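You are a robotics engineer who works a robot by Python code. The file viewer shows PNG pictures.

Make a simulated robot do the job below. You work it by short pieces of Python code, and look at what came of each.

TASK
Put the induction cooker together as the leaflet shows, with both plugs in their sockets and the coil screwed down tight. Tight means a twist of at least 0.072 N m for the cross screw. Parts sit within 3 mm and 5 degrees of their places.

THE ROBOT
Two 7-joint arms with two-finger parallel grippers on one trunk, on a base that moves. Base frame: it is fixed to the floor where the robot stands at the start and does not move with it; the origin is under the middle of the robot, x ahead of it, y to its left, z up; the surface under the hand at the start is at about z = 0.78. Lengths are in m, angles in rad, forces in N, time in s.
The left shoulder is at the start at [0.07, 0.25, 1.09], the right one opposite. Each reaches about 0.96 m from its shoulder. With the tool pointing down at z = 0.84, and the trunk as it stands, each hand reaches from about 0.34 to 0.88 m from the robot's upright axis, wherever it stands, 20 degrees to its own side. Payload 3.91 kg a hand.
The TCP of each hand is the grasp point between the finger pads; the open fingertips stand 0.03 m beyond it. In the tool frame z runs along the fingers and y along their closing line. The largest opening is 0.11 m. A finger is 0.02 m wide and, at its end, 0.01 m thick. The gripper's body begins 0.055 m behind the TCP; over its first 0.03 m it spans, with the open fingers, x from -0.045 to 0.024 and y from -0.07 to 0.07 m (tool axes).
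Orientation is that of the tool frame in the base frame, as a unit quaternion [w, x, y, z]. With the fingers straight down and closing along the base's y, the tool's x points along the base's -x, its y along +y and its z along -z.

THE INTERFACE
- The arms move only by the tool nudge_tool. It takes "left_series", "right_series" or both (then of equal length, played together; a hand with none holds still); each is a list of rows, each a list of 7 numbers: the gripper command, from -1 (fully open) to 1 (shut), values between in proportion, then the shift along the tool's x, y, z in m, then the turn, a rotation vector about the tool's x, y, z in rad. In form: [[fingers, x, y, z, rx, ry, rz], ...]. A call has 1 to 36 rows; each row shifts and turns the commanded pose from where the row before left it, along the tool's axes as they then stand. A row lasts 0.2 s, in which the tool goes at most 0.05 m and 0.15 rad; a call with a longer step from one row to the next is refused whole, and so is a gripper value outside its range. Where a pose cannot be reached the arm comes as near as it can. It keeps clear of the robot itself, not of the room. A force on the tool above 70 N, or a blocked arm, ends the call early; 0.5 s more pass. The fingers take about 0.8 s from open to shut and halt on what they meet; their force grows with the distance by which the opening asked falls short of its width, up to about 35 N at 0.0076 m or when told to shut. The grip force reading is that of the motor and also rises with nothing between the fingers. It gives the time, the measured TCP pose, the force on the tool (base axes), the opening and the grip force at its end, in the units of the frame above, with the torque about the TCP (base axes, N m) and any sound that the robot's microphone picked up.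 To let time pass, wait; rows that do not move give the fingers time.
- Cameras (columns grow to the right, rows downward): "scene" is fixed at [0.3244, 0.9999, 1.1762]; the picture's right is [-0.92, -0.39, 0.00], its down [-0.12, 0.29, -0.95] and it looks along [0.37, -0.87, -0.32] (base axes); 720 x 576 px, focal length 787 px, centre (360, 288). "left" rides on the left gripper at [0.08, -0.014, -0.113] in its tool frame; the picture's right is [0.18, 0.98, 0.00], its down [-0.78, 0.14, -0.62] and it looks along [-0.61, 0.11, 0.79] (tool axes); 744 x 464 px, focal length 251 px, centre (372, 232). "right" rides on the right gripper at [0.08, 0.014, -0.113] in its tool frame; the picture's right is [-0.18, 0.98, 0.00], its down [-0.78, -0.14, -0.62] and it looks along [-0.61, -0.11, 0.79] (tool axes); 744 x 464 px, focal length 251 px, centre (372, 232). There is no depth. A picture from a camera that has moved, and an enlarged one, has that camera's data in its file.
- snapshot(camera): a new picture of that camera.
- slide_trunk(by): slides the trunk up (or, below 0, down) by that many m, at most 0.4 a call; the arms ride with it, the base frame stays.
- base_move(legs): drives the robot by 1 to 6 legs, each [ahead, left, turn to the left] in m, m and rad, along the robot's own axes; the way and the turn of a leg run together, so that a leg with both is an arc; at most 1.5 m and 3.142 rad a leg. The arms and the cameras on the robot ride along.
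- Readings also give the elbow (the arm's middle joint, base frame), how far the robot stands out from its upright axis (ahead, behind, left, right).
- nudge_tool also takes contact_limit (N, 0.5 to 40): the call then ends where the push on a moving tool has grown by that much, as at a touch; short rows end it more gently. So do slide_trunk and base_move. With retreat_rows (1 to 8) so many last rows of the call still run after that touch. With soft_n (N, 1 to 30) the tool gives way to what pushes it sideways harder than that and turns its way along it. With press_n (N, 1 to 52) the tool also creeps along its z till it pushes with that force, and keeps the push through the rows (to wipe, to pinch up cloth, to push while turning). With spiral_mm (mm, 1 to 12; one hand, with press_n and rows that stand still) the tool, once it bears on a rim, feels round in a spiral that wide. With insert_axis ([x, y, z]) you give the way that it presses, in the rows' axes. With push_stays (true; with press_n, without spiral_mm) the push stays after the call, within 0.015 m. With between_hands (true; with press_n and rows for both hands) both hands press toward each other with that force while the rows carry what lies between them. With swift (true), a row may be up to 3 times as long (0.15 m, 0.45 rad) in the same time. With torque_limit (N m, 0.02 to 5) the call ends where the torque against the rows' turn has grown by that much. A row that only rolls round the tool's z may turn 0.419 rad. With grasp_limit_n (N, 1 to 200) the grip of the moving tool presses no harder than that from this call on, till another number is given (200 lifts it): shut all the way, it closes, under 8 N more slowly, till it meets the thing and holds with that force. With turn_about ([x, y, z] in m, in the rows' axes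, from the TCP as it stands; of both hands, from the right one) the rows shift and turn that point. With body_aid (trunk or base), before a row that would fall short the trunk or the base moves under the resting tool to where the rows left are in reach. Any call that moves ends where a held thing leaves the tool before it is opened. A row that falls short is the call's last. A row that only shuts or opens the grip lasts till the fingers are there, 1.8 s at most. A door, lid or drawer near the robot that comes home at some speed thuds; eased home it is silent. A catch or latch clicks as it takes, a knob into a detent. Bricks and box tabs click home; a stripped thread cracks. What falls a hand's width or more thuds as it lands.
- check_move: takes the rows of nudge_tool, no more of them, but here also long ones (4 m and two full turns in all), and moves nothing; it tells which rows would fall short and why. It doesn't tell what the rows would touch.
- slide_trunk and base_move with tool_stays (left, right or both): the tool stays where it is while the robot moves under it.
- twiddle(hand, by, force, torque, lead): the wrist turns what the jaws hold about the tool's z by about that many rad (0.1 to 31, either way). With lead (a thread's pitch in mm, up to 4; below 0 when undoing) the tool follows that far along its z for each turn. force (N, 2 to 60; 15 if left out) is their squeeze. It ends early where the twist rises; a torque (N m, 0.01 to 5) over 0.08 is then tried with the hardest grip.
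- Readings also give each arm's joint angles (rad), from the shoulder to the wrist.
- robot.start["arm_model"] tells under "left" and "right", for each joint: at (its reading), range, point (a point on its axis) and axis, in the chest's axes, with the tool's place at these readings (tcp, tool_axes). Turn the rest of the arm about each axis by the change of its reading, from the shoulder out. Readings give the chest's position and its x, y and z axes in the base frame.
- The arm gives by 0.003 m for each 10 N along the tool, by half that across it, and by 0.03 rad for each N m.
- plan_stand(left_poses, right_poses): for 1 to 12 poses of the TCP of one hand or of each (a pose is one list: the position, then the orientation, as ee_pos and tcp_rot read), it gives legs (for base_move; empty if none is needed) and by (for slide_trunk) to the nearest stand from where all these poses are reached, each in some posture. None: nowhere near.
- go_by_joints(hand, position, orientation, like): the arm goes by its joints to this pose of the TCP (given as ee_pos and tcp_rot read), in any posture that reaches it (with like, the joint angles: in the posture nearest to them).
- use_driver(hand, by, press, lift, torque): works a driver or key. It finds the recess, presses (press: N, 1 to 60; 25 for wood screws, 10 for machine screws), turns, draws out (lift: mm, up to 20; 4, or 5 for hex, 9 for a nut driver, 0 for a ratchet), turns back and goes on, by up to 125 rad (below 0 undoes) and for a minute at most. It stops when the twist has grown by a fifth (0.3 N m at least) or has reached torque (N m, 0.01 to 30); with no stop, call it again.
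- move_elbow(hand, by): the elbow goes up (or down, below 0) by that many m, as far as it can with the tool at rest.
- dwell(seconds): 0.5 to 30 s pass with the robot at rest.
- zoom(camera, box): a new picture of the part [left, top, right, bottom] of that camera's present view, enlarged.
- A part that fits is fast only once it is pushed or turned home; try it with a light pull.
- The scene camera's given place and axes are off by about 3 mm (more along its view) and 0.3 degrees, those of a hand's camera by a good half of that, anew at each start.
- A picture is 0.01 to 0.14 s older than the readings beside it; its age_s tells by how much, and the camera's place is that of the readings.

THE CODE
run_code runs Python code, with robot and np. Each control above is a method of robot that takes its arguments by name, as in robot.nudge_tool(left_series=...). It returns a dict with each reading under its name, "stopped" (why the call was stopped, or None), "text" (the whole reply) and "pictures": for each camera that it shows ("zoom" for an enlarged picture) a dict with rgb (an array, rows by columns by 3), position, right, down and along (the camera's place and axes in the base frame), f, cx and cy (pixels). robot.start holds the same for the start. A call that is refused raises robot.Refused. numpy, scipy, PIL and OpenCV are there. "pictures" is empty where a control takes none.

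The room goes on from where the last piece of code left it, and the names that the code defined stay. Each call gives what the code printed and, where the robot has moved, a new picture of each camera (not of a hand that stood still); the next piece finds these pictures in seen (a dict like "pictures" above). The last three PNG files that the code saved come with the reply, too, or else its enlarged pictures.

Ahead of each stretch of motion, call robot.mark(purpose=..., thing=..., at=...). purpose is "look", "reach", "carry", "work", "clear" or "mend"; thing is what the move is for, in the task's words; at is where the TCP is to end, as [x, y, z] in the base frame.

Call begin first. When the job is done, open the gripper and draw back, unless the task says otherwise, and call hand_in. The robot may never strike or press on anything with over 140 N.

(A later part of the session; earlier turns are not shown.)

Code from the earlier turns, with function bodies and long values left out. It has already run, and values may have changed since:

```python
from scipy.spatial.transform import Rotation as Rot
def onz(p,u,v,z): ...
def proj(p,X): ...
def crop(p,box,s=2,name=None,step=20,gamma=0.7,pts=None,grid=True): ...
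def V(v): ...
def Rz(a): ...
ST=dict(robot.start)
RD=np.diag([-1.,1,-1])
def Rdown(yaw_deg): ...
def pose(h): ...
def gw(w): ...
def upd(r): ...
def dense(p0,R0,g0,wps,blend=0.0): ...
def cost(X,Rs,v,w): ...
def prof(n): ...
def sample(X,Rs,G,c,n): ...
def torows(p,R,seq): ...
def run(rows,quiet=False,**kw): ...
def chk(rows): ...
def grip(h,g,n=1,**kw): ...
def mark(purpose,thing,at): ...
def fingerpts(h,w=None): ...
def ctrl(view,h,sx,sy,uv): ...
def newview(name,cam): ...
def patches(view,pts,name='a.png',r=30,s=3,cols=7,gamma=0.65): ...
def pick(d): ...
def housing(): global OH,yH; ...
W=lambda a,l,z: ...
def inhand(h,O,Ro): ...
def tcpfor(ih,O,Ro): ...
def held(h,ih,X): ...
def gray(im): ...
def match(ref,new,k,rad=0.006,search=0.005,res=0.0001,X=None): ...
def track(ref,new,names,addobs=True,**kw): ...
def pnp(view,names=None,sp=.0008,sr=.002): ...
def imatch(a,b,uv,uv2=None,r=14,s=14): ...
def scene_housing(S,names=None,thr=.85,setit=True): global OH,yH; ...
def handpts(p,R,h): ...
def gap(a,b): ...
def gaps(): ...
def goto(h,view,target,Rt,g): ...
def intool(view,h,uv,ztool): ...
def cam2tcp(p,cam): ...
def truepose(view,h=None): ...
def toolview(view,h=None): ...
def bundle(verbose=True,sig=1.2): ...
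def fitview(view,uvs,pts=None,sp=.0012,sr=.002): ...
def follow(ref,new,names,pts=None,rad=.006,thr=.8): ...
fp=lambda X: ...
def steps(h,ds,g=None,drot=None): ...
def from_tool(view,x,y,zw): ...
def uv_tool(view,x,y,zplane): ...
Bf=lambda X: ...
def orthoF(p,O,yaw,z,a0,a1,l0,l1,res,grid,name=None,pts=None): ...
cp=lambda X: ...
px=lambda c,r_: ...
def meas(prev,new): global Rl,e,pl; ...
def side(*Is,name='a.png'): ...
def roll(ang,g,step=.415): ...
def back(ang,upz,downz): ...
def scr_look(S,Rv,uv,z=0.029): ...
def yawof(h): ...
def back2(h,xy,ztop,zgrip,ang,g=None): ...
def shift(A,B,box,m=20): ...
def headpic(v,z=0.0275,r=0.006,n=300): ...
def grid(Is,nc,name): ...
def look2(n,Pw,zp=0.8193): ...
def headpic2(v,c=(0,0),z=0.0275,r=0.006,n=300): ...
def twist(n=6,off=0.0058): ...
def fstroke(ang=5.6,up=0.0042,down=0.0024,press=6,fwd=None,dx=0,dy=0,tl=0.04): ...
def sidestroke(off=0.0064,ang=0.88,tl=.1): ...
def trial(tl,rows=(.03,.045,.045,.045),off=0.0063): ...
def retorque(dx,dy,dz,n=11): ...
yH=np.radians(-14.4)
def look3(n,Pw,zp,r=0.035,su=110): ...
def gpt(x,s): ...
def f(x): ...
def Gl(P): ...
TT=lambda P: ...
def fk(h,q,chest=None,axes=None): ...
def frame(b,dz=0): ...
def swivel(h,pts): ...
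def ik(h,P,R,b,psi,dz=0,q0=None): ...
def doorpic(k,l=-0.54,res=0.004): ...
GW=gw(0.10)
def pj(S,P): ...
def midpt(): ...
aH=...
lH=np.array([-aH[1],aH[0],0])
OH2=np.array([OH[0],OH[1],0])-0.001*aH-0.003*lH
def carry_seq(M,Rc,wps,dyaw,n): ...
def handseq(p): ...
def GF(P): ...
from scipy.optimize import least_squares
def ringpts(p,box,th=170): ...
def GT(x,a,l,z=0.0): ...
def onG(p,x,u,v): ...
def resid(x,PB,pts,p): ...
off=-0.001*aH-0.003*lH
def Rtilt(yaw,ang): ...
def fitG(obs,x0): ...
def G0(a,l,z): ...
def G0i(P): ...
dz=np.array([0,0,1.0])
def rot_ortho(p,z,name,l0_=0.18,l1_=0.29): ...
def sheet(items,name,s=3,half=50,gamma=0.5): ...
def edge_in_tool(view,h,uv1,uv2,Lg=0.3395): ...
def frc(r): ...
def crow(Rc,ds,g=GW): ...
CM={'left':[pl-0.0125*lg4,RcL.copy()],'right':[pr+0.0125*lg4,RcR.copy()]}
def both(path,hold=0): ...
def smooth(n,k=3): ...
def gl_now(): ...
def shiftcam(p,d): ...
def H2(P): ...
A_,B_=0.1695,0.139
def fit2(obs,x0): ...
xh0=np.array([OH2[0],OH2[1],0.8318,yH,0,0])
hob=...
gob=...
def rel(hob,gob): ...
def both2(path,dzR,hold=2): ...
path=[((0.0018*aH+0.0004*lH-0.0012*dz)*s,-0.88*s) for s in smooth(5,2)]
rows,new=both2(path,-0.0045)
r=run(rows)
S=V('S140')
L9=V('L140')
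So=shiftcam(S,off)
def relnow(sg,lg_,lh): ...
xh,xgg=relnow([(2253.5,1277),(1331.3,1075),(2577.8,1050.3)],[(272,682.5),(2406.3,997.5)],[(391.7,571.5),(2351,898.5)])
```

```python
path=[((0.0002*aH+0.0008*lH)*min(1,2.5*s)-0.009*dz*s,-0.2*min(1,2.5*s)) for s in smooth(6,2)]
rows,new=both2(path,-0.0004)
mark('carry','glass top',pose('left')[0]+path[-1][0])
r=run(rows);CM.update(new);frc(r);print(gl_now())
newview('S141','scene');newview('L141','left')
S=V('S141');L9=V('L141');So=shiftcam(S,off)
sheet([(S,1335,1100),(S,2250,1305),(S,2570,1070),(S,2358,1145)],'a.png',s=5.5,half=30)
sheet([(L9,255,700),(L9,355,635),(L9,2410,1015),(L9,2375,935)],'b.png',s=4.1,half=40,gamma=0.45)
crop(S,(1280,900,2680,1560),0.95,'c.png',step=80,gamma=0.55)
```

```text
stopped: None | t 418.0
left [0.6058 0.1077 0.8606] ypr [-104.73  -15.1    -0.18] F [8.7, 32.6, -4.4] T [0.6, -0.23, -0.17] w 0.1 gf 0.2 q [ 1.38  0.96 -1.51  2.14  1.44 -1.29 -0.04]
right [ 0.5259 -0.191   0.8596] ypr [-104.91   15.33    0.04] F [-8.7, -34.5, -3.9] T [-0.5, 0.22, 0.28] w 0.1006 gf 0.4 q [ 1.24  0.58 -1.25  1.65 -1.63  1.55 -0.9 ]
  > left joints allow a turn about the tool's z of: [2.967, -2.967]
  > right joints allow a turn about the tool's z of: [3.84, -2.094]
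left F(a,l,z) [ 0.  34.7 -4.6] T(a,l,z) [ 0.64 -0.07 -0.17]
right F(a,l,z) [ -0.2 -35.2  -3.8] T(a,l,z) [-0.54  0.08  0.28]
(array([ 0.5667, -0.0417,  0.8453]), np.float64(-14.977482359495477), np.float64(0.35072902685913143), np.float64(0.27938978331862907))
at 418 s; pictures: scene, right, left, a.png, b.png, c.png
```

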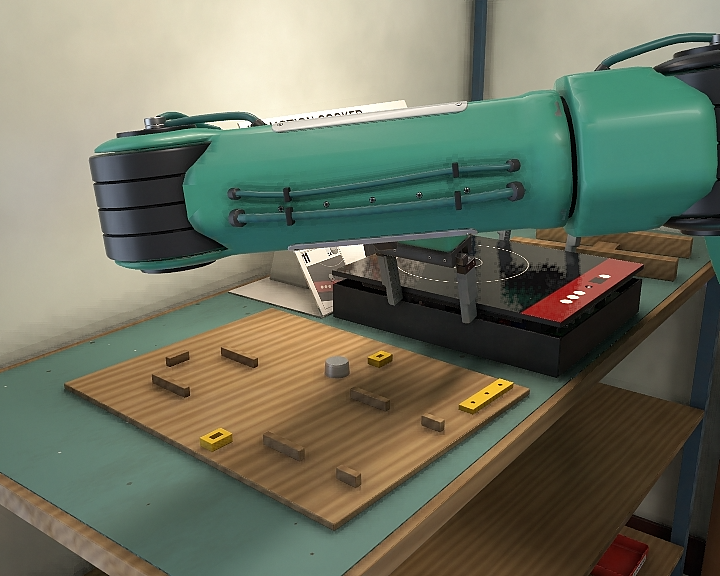

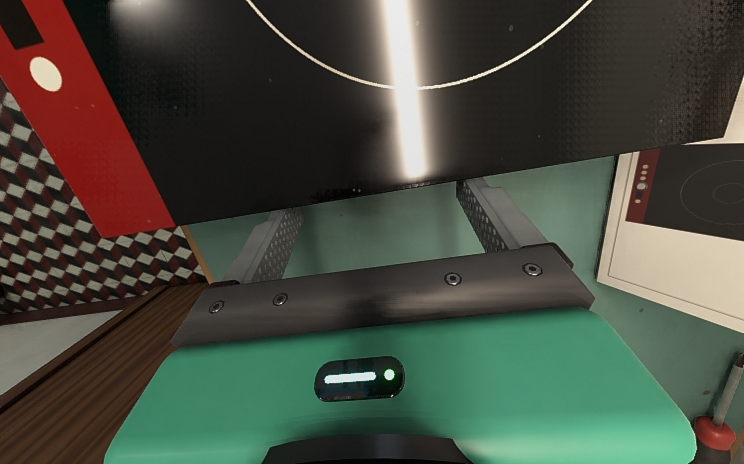

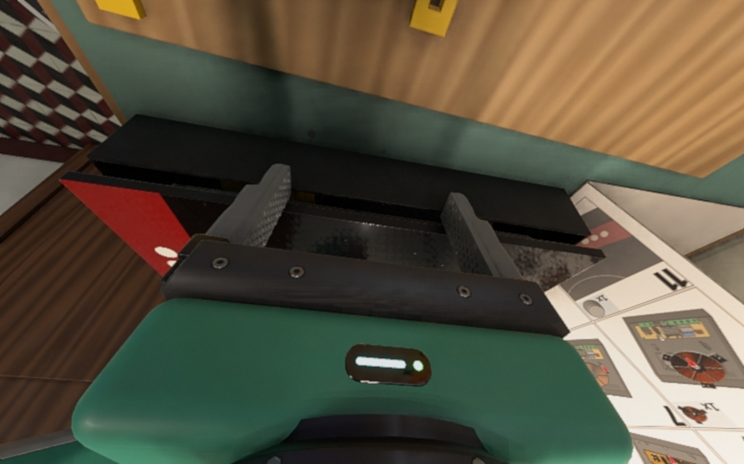

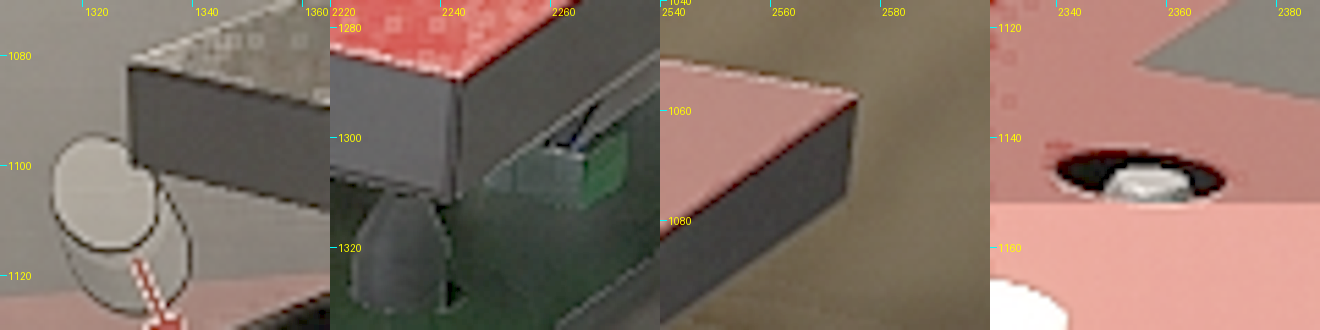

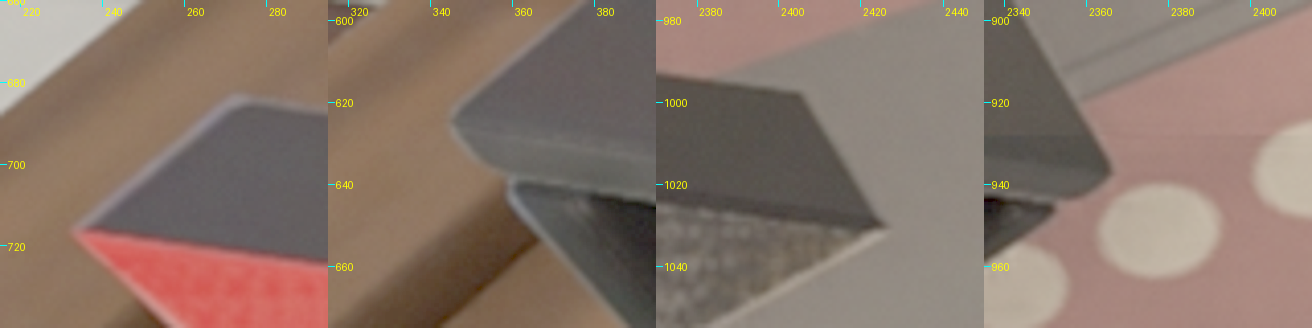

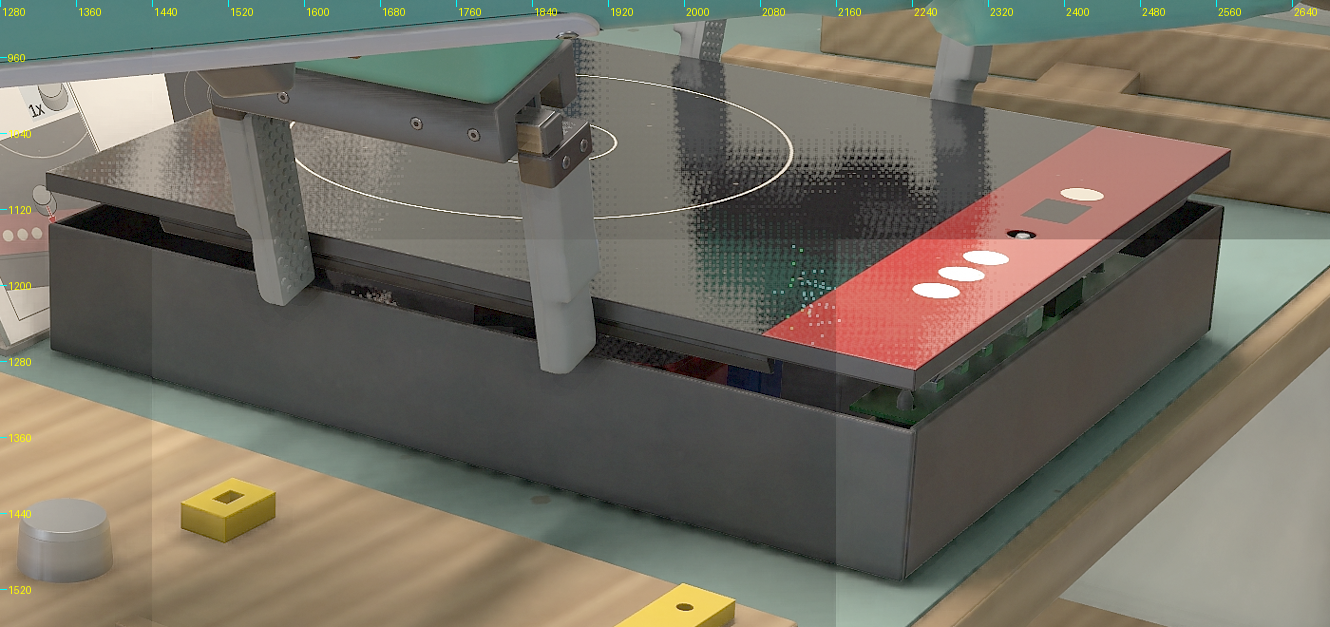

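```python
xh,xgg=relnow([(2242,1312),(1328.7,1100),(2574,1075.3)],[(272,682.5),(2406,997.5)],[(344,624.5),(2367.3,937)])
for view in('L141',):
    A,B,a_,b_=edge_in_tool(view,'left',(272,682.5),(2406,997.5));print(np.round(a_,4),np.round(b_,4))
A,B,a_,b_=edge_in_tool('R139','right',(409.5,953),(2893.5,550));print(np.round(a_,4),np.round(b_,4))
crop(S,(1500,1080,2140,1340),2,'a.png',step=40,gamma=0.5)
```

```text
housing [0.0007 0.0017 0.8318] [-14.48  -0.13  -0.17] [-2.   4.4 -1.5  0.3 -2.2 -0.3 -3.3  4.9 -2.9  2.2]
glass [0.001  0.0022 0.8463] [-14.69  -0.06  -0.64] [-1.5  3.7 -1.   0.4 -2.8 -0.3 -2.6  3.5 -3.   2.3]
rel [0.0003 0.0004 0.0145] [-0.21  0.07 -0.47]
FL [0.0008 0.001  0.0135]
BL [ 0.0008 -0.0002  0.0131]
FR [-0.0002  0.001   0.0158]
BR [-0.0002 -0.0002  0.0154]
hole [0.0003 0.001  0.0147]
[-0.0096 -0.171   0.0205] [-0.01    0.1685  0.0196]
[ 0.0111 -0.171   0.0112] [0.0124 0.1685 0.012 ]
at 418 s; pictures: a.png
```

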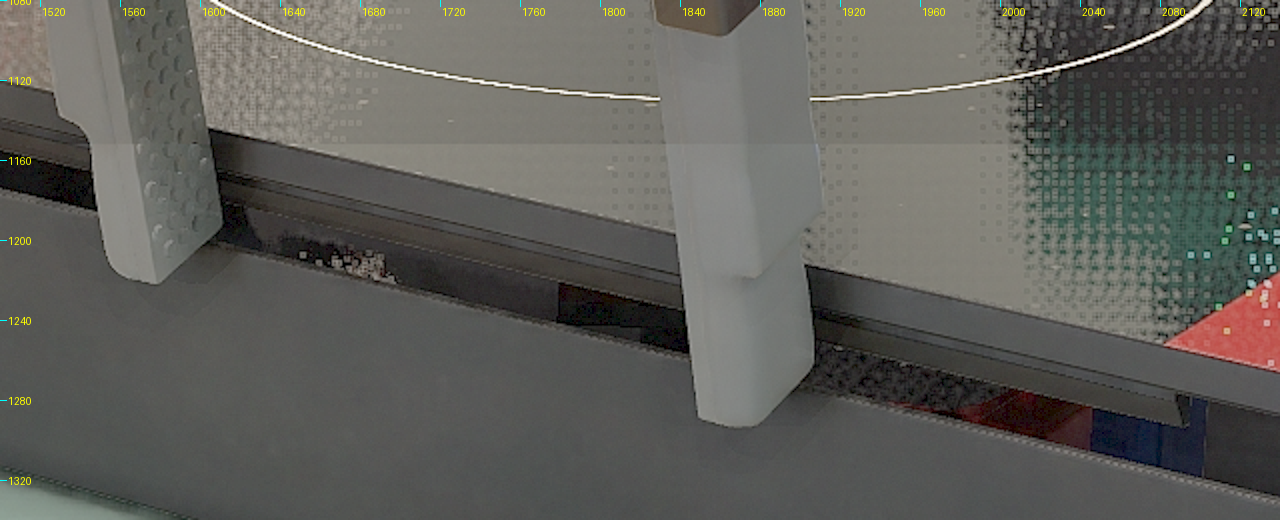

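```python
rows={};new={}
for h,sg,c in(('left',1,np.array([-0.0105,0,0.0195])),('right',-1,np.array([0.0105,0,0.0175]))):
    p,R=CM[h];piv=p+R@c;seq=[]
    for s in smooth(9,2):
        Q=Rot.from_rotvec(aH*np.radians(sg*19.5*s)).as_matrix()
        seq.append((piv-Q@R@c+(-0.0015*s*dz if h=='right' else 0)-0.0003*s*lH,Q@R,GW))
    seq+=[seq[-1]]*2
    rows[h+'_series']=torows(p,R,seq);new[h]=[seq[-1][0],seq[-1][1]]
    print(h,np.round(Rot.from_matrix(seq[-1][1]@RD.T).as_euler('ZYX',degrees=True),2))
ck=chk(rows);assert 'every row is in reach' in ck['text']
mark('carry','glass top',pose('left')[0]+new['left'][0]-CM['left'][0])
r=run(rows);CM.update(new);frc(r)
newview('S142','scene');newview('L142','left');newview('R142','right')
S=V('S142');L9=V('L142');So=shiftcam(S,off)
sheet([(S,1335,1100),(S,2250,1305),(S,2570,1070),(S,2358,1145)],'a.png',s=5.5,half=30)
crop(L9,(0,400,2976,1200),0.45,'b.png',step=200,gamma=0.45)
crop(S,(1280,900,2680,1560),0.95,'c.png',step=80,gamma=0.55)
```

```text
left [-104.61    2.45   -0.07]
right [-104.59   -2.46    0.07]
check: 11 rows; every row is in reach
stopped: None | t 420.2
left [0.603  0.102  0.8654] ypr [-104.73    4.06   -0.2 ] F [11.0, 38.2, -3.4] T [0.52, -0.08, -0.16] w 0.1 gf 0.3 q [ 1.48  0.77 -1.58  2.05  1.48 -1.6   0.07]
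right [ 0.527  -0.1856  0.8607] ypr [-104.79   -3.76   -0.  ] F [-10.8, -37.8, -4.4] T [-0.42, 0.05, 0.41] w 0.1006 gf 0.2 q [ 1.35  0.49 -1.4   1.68 -1.81  1.71 -0.76]
  > left joints allow a turn about the tool's z of: [2.967, -2.967]
  > right joints allow a turn about the tool's z of: [3.84, -2.269]
left F(a,l,z) [ 0.7 38.9 -4. ] T(a,l,z) [ 0.52  0.05 -0.16]
right F(a,l,z) [ -1.  -39.   -4.4] T(a,l,z) [-0.42 -0.06  0.41]
at 420 s; pictures: scene, right, left, a.png, b.png, c.png
```

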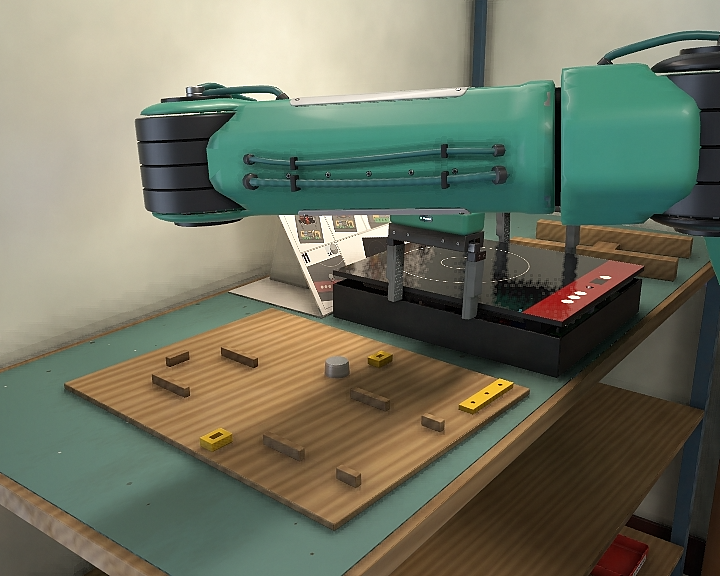

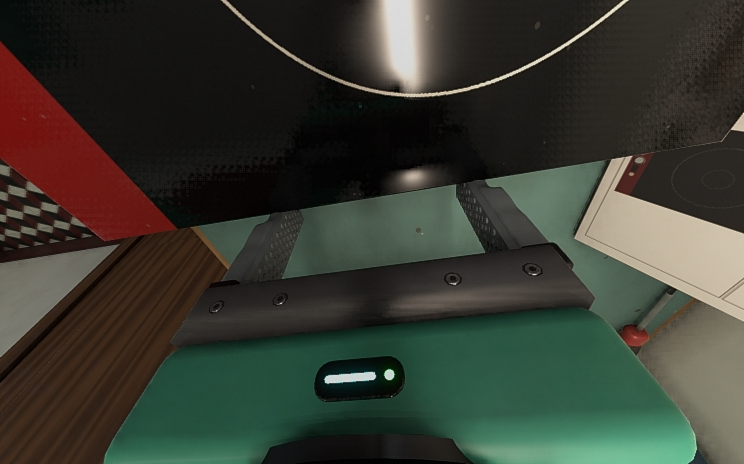

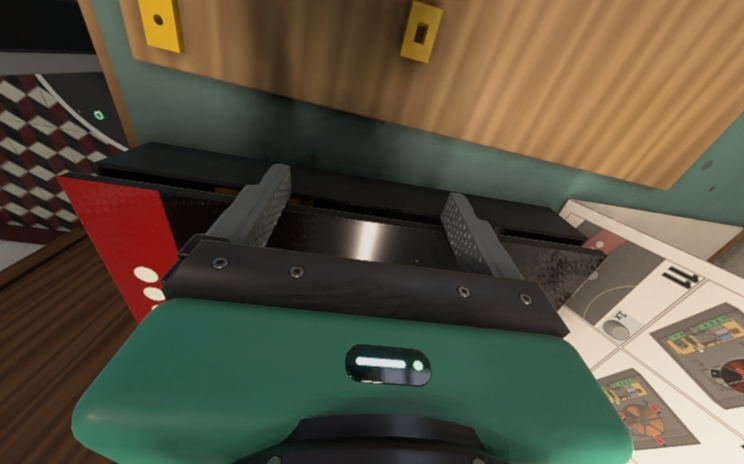

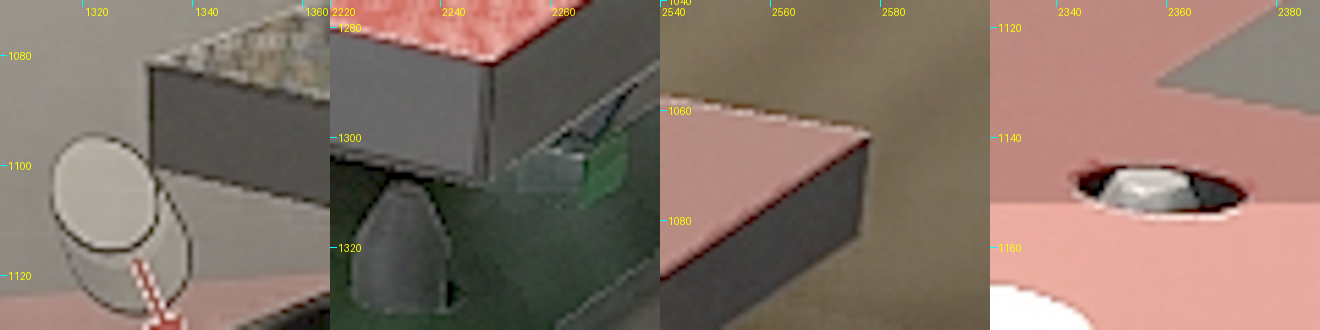

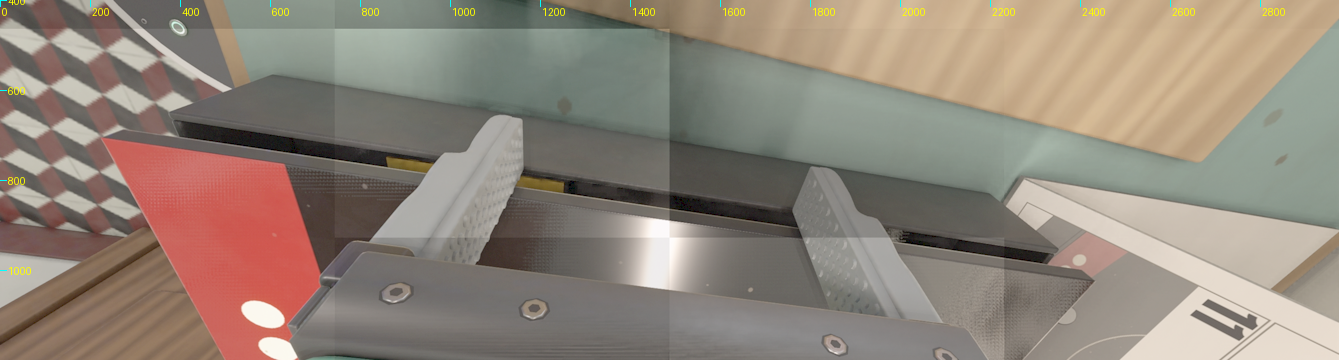

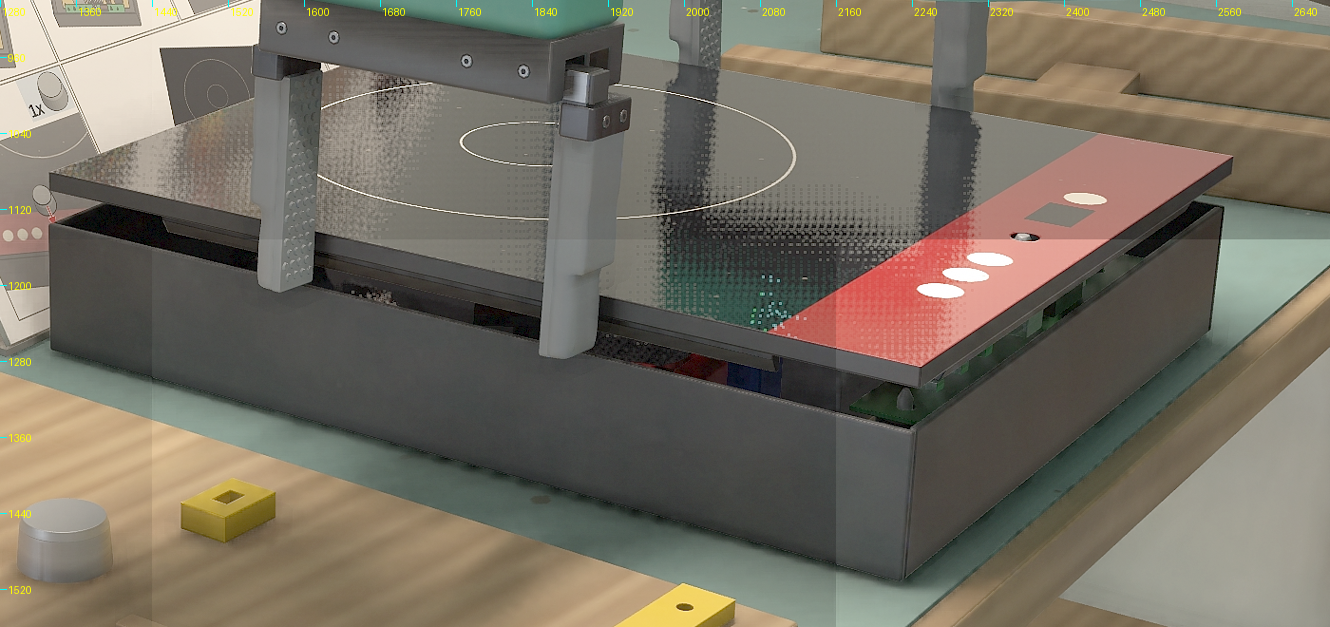

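```python
sheet([(L9,255,700),(L9,385,655),(L9,2410,1015),(L9,2340,955)],'b.png',s=4.1,half=40,gamma=0.45)
```

```text
at 420 s; pictures: b.png
```

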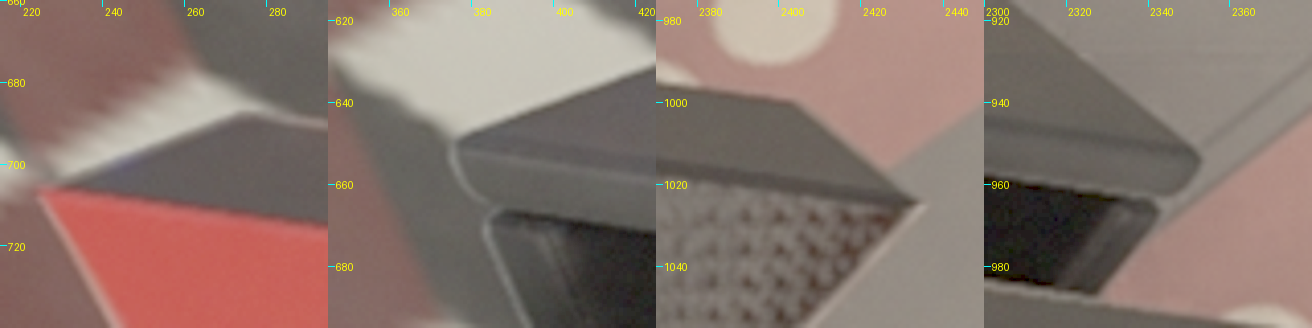

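```python
xh,xgg=relnow([(2248.3,1308.7),(1332.5,1100),(2576,1082.7)],[(274,686.5),(2404,1000)],[(373.5,649.5),(2354.5,953)])
```

```text
housing [0.0005 0.003  0.8324] [-14.48  -0.22  -0.21] [-3.   5.3 -3.3 -0.6 -2.6 -0.3 -5.6  5.  -4.1  3.6]
glass [-0.0002  0.0026  0.8455] [-14.56  -0.06   0.08] [-2.5  5.1 -2.9 -0.8 -3.1 -0.4 -4.6  4.  -4.1  3.4]
rel [-0.0007 -0.0004  0.0131] [-0.07  0.16  0.29]
FL [-0.0005 -0.0002  0.0143]
BL [-0.0005 -0.0006  0.0134]
FR [-0.0009 -0.0002  0.0129]
BR [-0.0009 -0.0006  0.0119]
hole [-0.0007 -0.0002  0.0135]
at 420 s; pictures: none, as the robot has not moved
```

```python
path=[((0.0006*aH+0.0003*lH)*min(1,2.5*s)-0.0085*dz*s,0) for s in smooth(6,2)]
rows,new=both2(path,0.001)
mark('carry','glass top',pose('left')[0]+path[-1][0])
r=run(rows);CM.update(new);frc(r)
newview('S143','scene');S=V('S143')
crop(S,(1280,900,2680,1560),0.95,'c.png',step=80,gamma=0.55)
sheet([(S,1335,1120),(S,2245,1335),(S,2570,1100),(S,2355,1160)],'a.png',s=4.7,half=35)
```

```text
stopped: None | t 421.9
left [0.604  0.1027 0.857 ] ypr [-104.8     3.9    -0.18] F [9.0, 36.7, -4.4] T [0.49, -0.1, -0.2] w 0.1 gf 0.3 q [ 1.46  0.78 -1.59  2.05  1.46 -1.59  0.06]
right [ 0.5272 -0.185   0.8541] ypr [-104.88   -3.78   -0.16] F [-9.7, -37.0, -4.2] T [-0.4, 0.07, 0.35] w 0.1006 gf 0.4 q [ 1.34  0.49 -1.4   1.68 -1.82  1.7  -0.76]
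  > left joints allow a turn about the tool's z of: [2.967, -2.967]
  > right joints allow a turn about the tool's z of: [3.84, -2.269]
left F(a,l,z) [ 0.9 37.5 -3.9] T(a,l,z) [ 0.5   0.03 -0.2 ]
right F(a,l,z) [ -0.7 -37.   -4.6] T(a,l,z) [-0.4  -0.04  0.35]
at 422 s; pictures: scene, right, left, c.png, a.png
```

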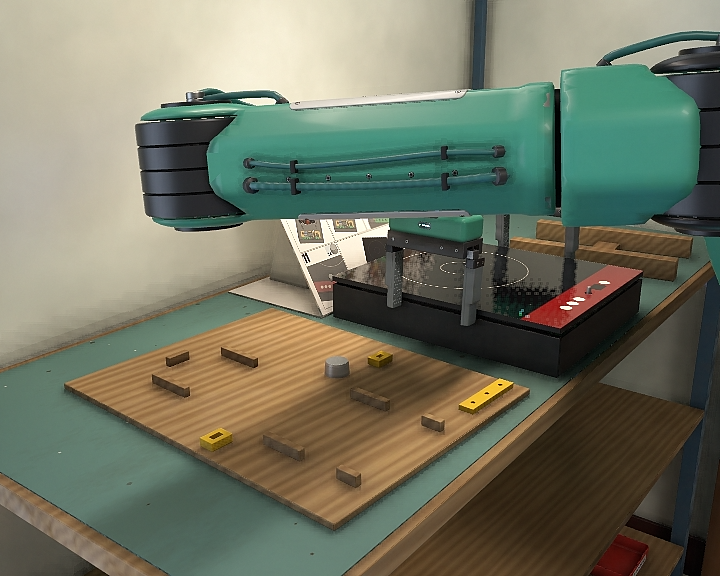

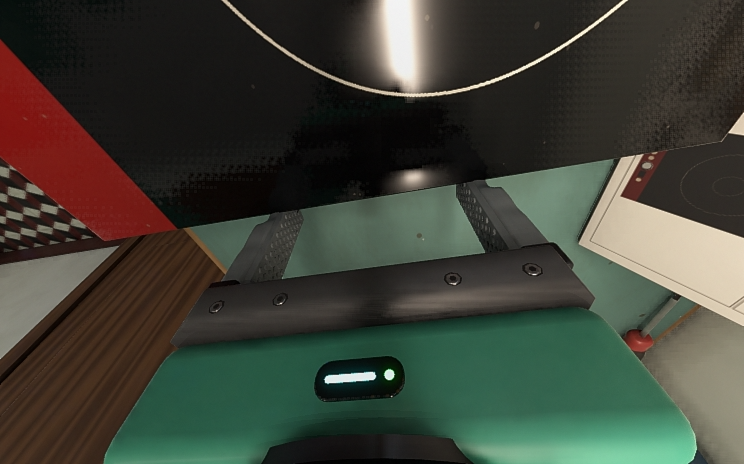

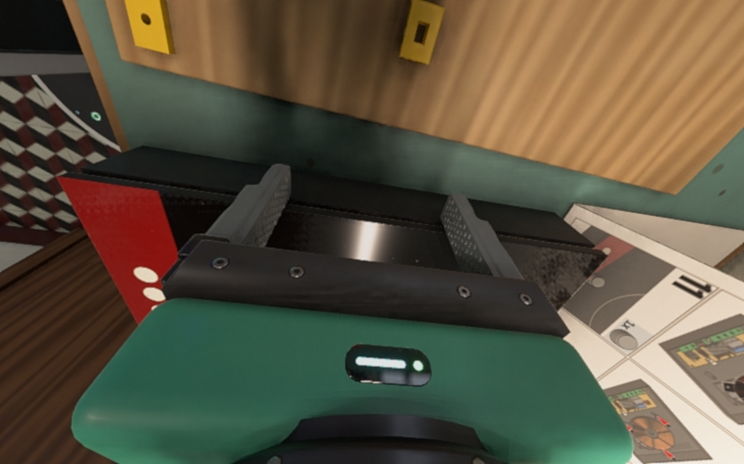

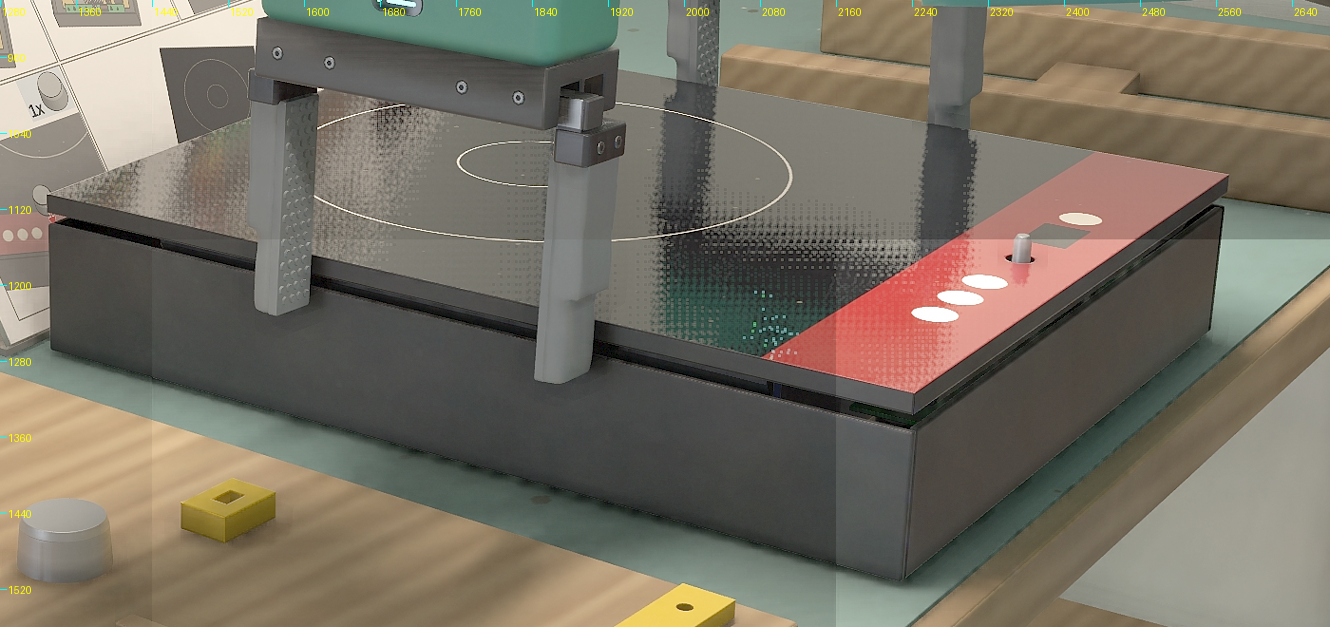

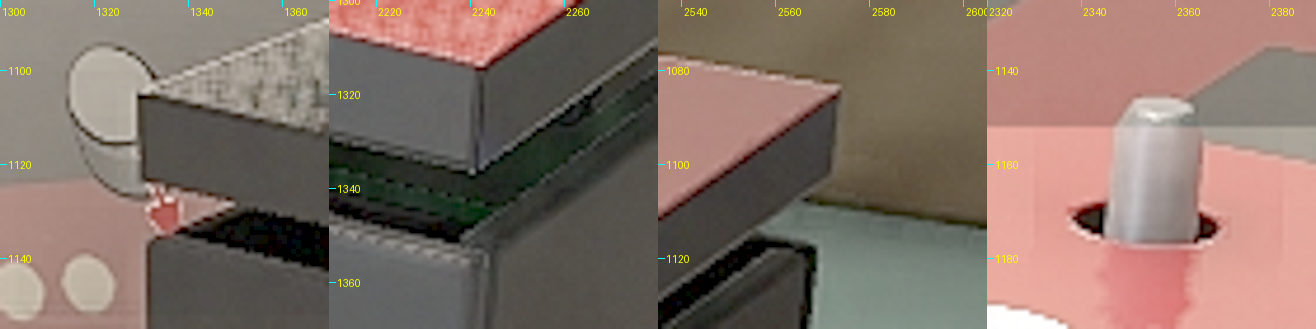

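```python
path=[((-0.0005*aH-0.0002*lH)*min(1,2.5*s)-0.0088*dz*s,0) for s in smooth(7,2)]
rows,new=both2(path,-0.0005)
mark('carry','glass top',pose('left')[0]+path[-1][0])
r=run(rows);CM.update(new);frc(r)
newview('S144','scene');S=V('S144')
crop(S,(1280,900,2680,1560),0.95,'c.png',step=80,gamma=0.55)
sheet([(S,1335,1130),(S,2245,1345),(S,2565,1110),(S,2355,1170)],'a.png',s=4.7,half=35)
```

```text
stopped: None | t 423.8
left [0.6032 0.1033 0.8523] ypr [-104.72    3.85    0.07] F [8.4, 41.2, 7.4] T [0.42, -0.11, -0.15] w 0.1 gf 0.0 q [ 1.45  0.77 -1.59  2.04  1.45 -1.58  0.06]
right [ 0.5254 -0.1855  0.8492] ypr [-104.64   -3.58    0.13] F [-13.7, -35.9, 7.8] T [-0.35, 0.02, 0.4] w 0.1006 gf 0.6 q [ 1.33  0.49 -1.4   1.67 -1.82  1.68 -0.77]
  > left joints allow a turn about the tool's z of: [2.967, -2.967]
  > right joints allow a turn about the tool's z of: [3.84, -2.269]
  > heard: snap
left F(a,l,z) [-1.1 42.   7.5] T(a,l,z) [ 0.43  0.   -0.15]
right F(a,l,z) [ -4.4 -38.1   7.6] T(a,l,z) [-0.34 -0.07  0.4 ]
at 424 s; pictures: scene, right, left, c.png, a.png
```

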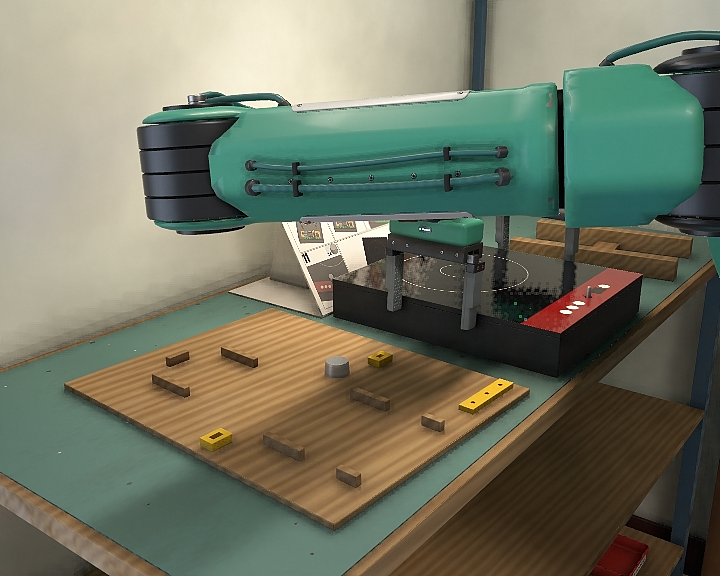

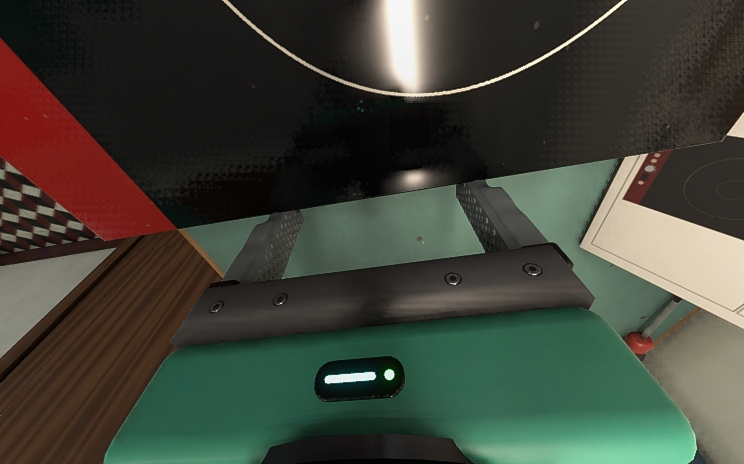

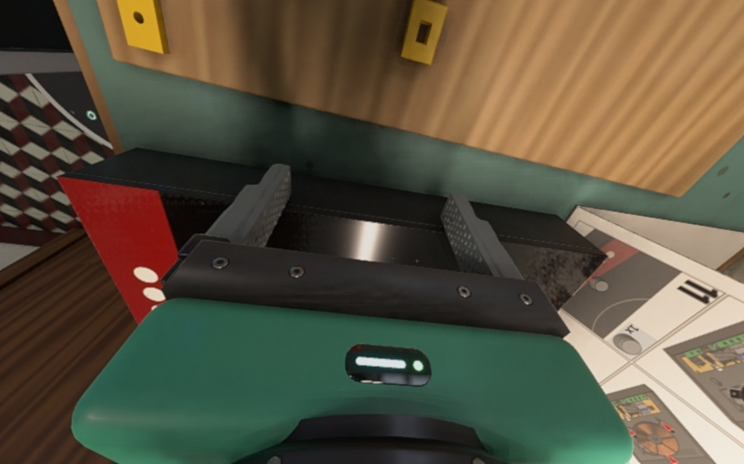

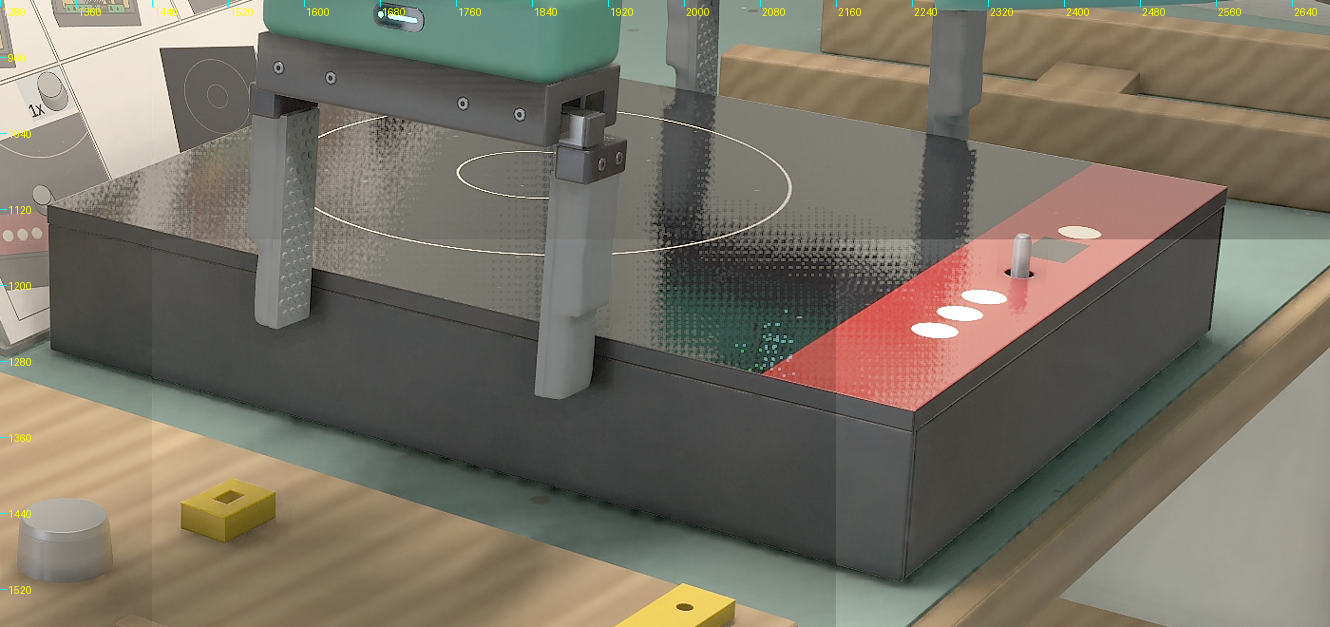

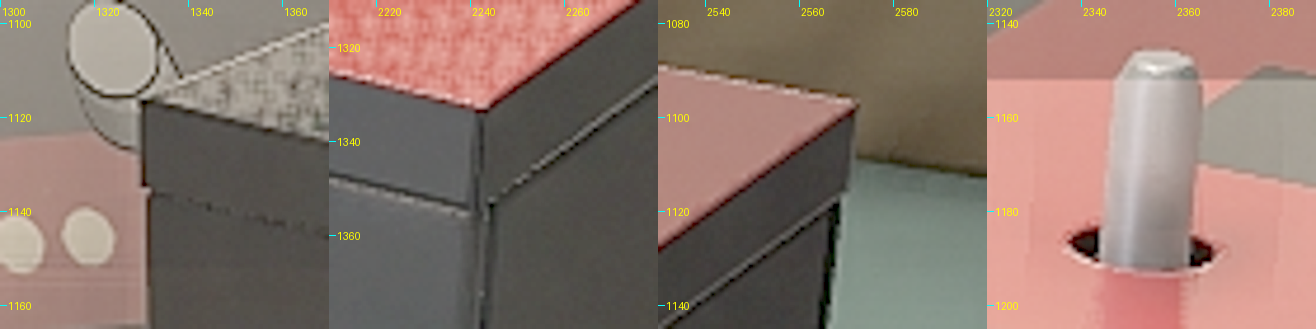

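```python
crop(S,(1280,1400,1420,1530),7,'a.png',step=10,gamma=0.7)
L=V('L142');newview('L144','left');L4=V('L144')
crop(L4,(2300,1000,2976,1700),1.6,'b.png',step=100,gamma=0.8)
crop(V('R139'),(2350,560,2750,960),2.5,'c.png',step=100,gamma=0.7)
```

```text
at 424 s; pictures: a.png, b.png, c.png
```

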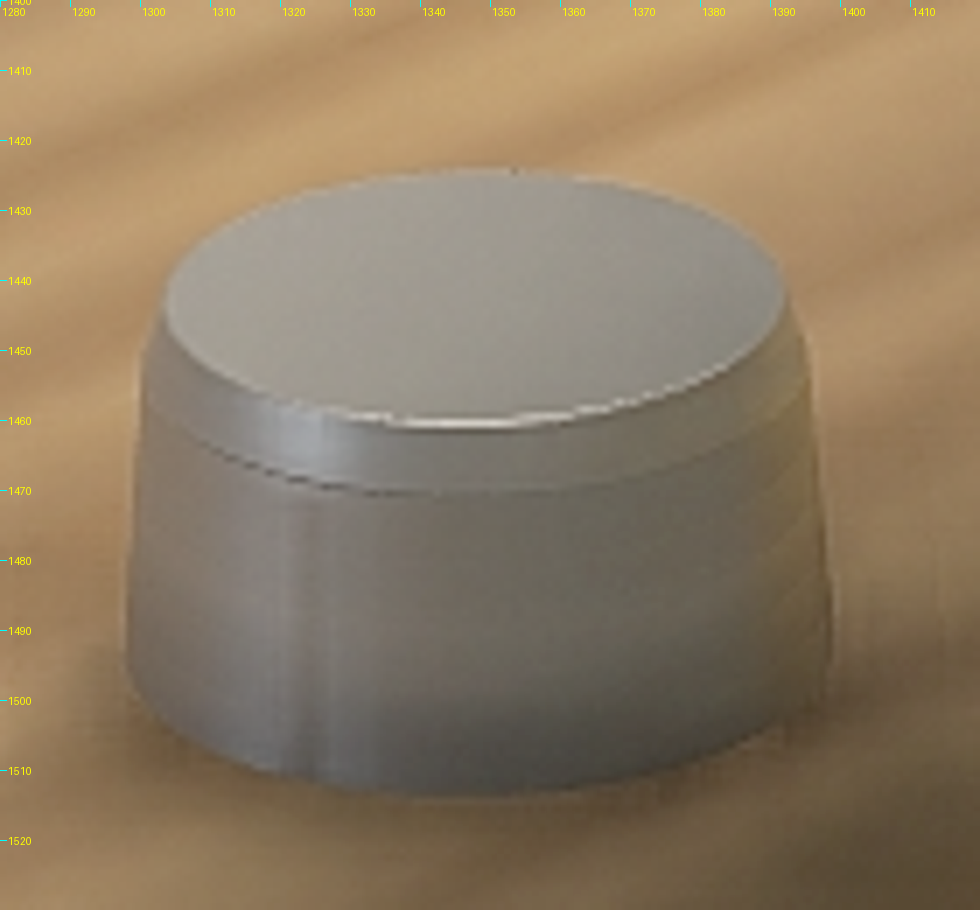

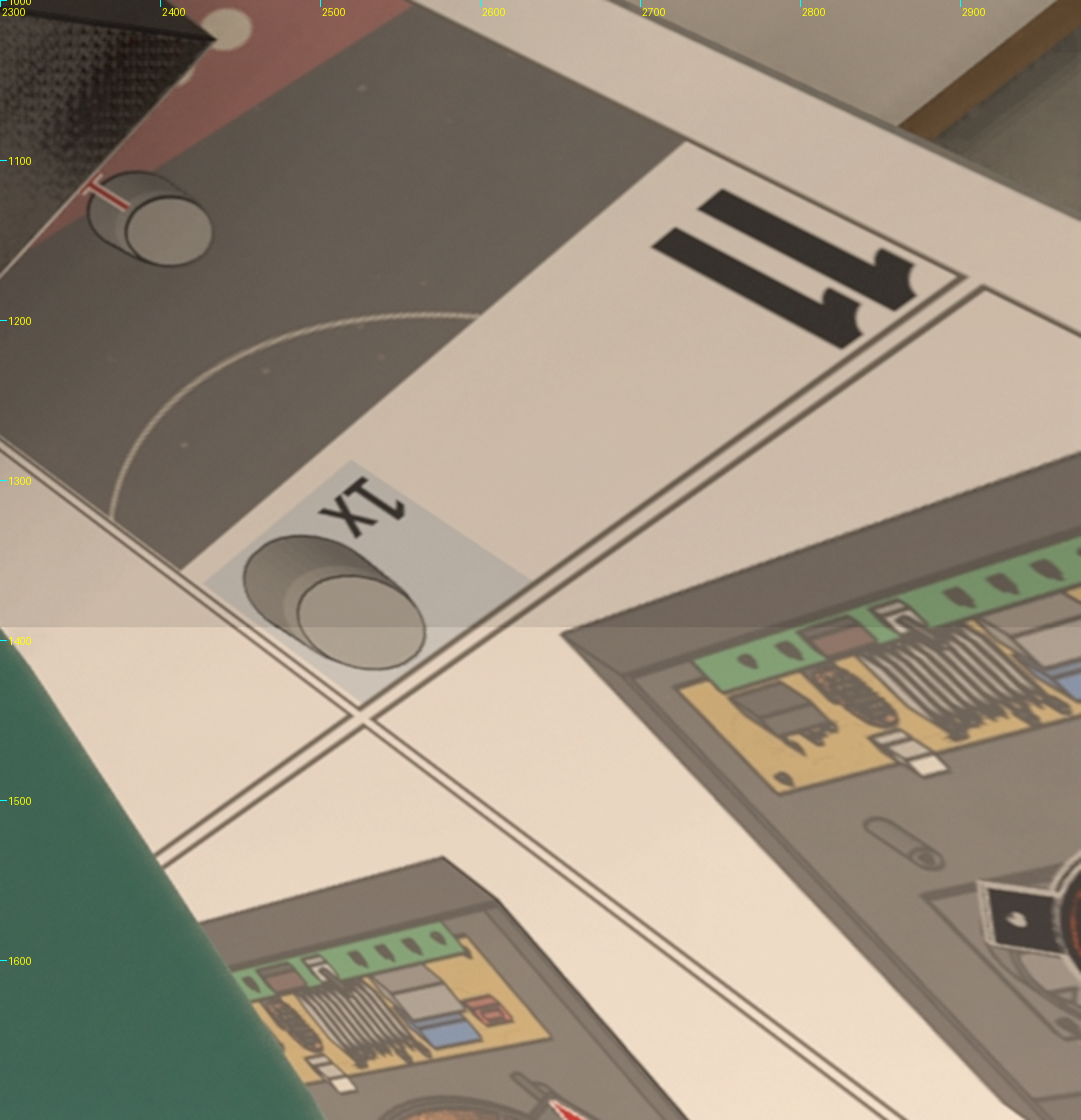

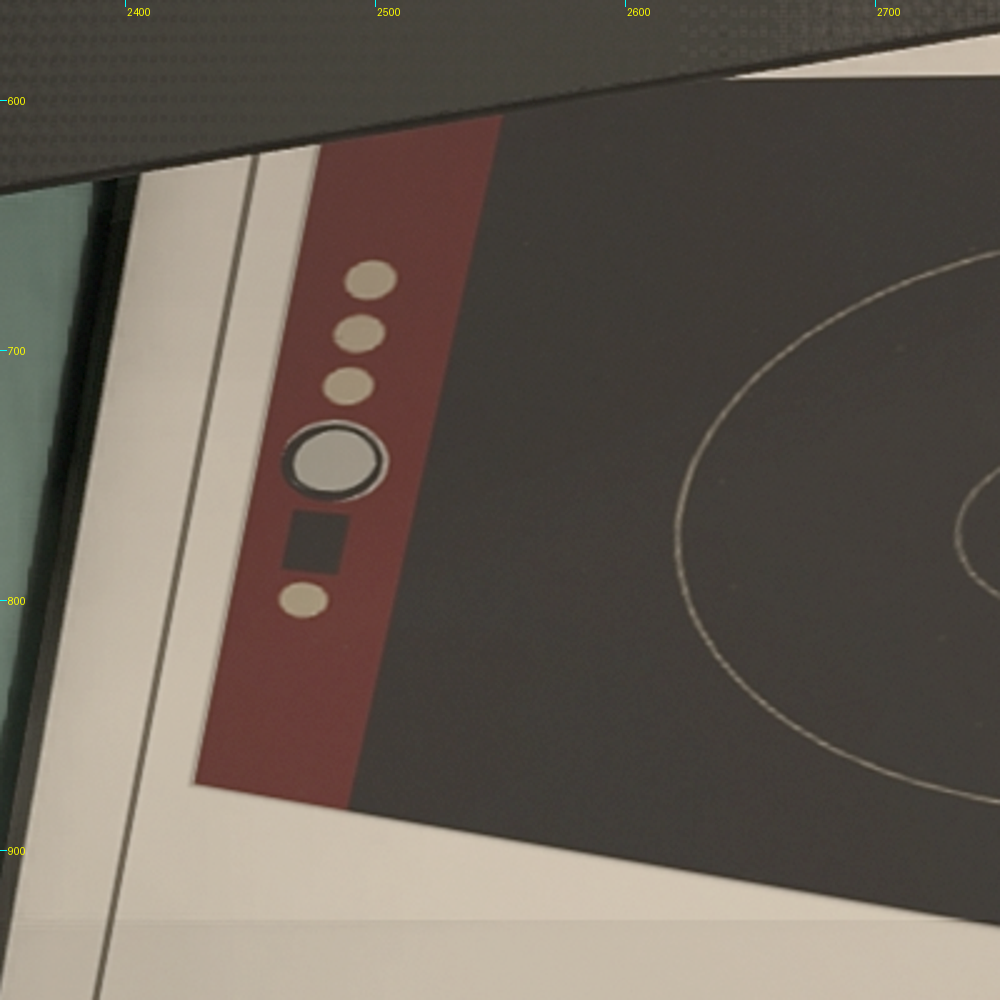

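```python
So=shiftcam(S,off)
Kb=onz(So,1348.5,1492.5,0.787);print('knob bottom',Kb,H2(Kb))
for z in(.802,.803,.804,.805):print(z,onz(So,1347.7,1442.5,z))
dist=(Kb-So['position'])@So['along'];print('dia',101.5*dist/So['f'],89*dist/So['f'])
Rk=Rdown(-104.4)
PK=np.array([Kb[0],Kb[1],0.787+0.003+0.03])
rows={};new={}
n1=5
pL,RL=CM['left'];pR,RR=CM['right']
sl=[(pL+lH*0.021*s+dz*(0.002*min(1,2*s)+0.002*s*s),RL,GW) for s in(0.15,0.35,0.55,0.78,1.0)]
sr=[(pR-lH*0.021*s+dz*(0.002*min(1,2*s)+0.002*s*s),RR,GW) for s in(0.15,0.35,0.55,0.78,1.0)]
pl,Rl=pose('left');pr,Rr=pose('right')
# where the commanded points really are: measured, less the give
cl=pl-0.0135*lH-0.002*dz;cr=pr+0.0135*lH-0.002*dz
sl=[(p-pL+cl,R,g) for p,R,g in sl];sr=[(p-pR+cr,R,g) for p,R,g in sr]
X,Rs,G=dense(sl[-1][0],RL,GW,[(sl[-1][0]+0.03*lH+0.018*dz,Rk,GW),(PK+0.05*dz-0.02*lH,Rk,gw(0.055)),(PK+0.032*dz,Rk,gw(0.055))],0.03)
sl+=sample(X,Rs,G,cost(X,Rs,0.03,0.1),9)
PR=OH2+(-0.06)*aH-0.30*lH+0.98*dz
X,Rs,G=dense(sr[-1][0],RR,GW,[(sr[-1][0]-0.025*lH+0.03*dz,RR,GW),(PR,Rdown(-100),-1)],0.03)
sr+=sample(X,Rs,G,cost(X,Rs,0.03,0.1),9)
rows={'left_series':torows(cl,RL,sl),'right_series':torows(cr,RR,sr)}
q=np.array(ST['right_joint angles']);x,e,pts_=ik('right',PR,Rdown(-100),ST['robot x, y, heading'],swivel('right',fk('right',q)[2]),q0=q);print('elbow',np.round(TT(pts_[3]),3))
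print([np.round(H2(s[0]),3) for s in sl])
ck=chk(rows)
```

```text
knob bottom [0.6748 0.2294 0.787 ] [0.041  0.2917 0.787 ]
0.802 [0.6758 0.2272 0.802 ]
0.803 [0.6748 0.2293 0.803 ]
0.804 [0.6739 0.2313 0.804 ]
0.805 [0.6729 0.2334 0.805 ]
dia 0.029934533686648286 0.026248014759721158
elbow [ 0.178 -0.367  1.082]
[array([0.003, 0.141, 0.851]), array([0.003, 0.146, 0.852]), array([0.003, 0.15 , 0.853]), array([0.003, 0.155, 0.854]), array([0.003, 0.159, 0.854]), array([0.003, 0.168, 0.86 ]), array([0.005, 0.186, 0.867]), array([0.01 , 0.204, 0.871]), array([0.018, 0.221, 0.871]), array([0.026, 0.239, 0.871]), array([0.033, 0.257, 0.869]), array([0.039, 0.274, 0.865]), array([0.041, 0.286, 0.857]), array([0.041, 0.292, 0.852])]
check: 14 rows; every row is in reach
at 424 s; pictures: scene
```

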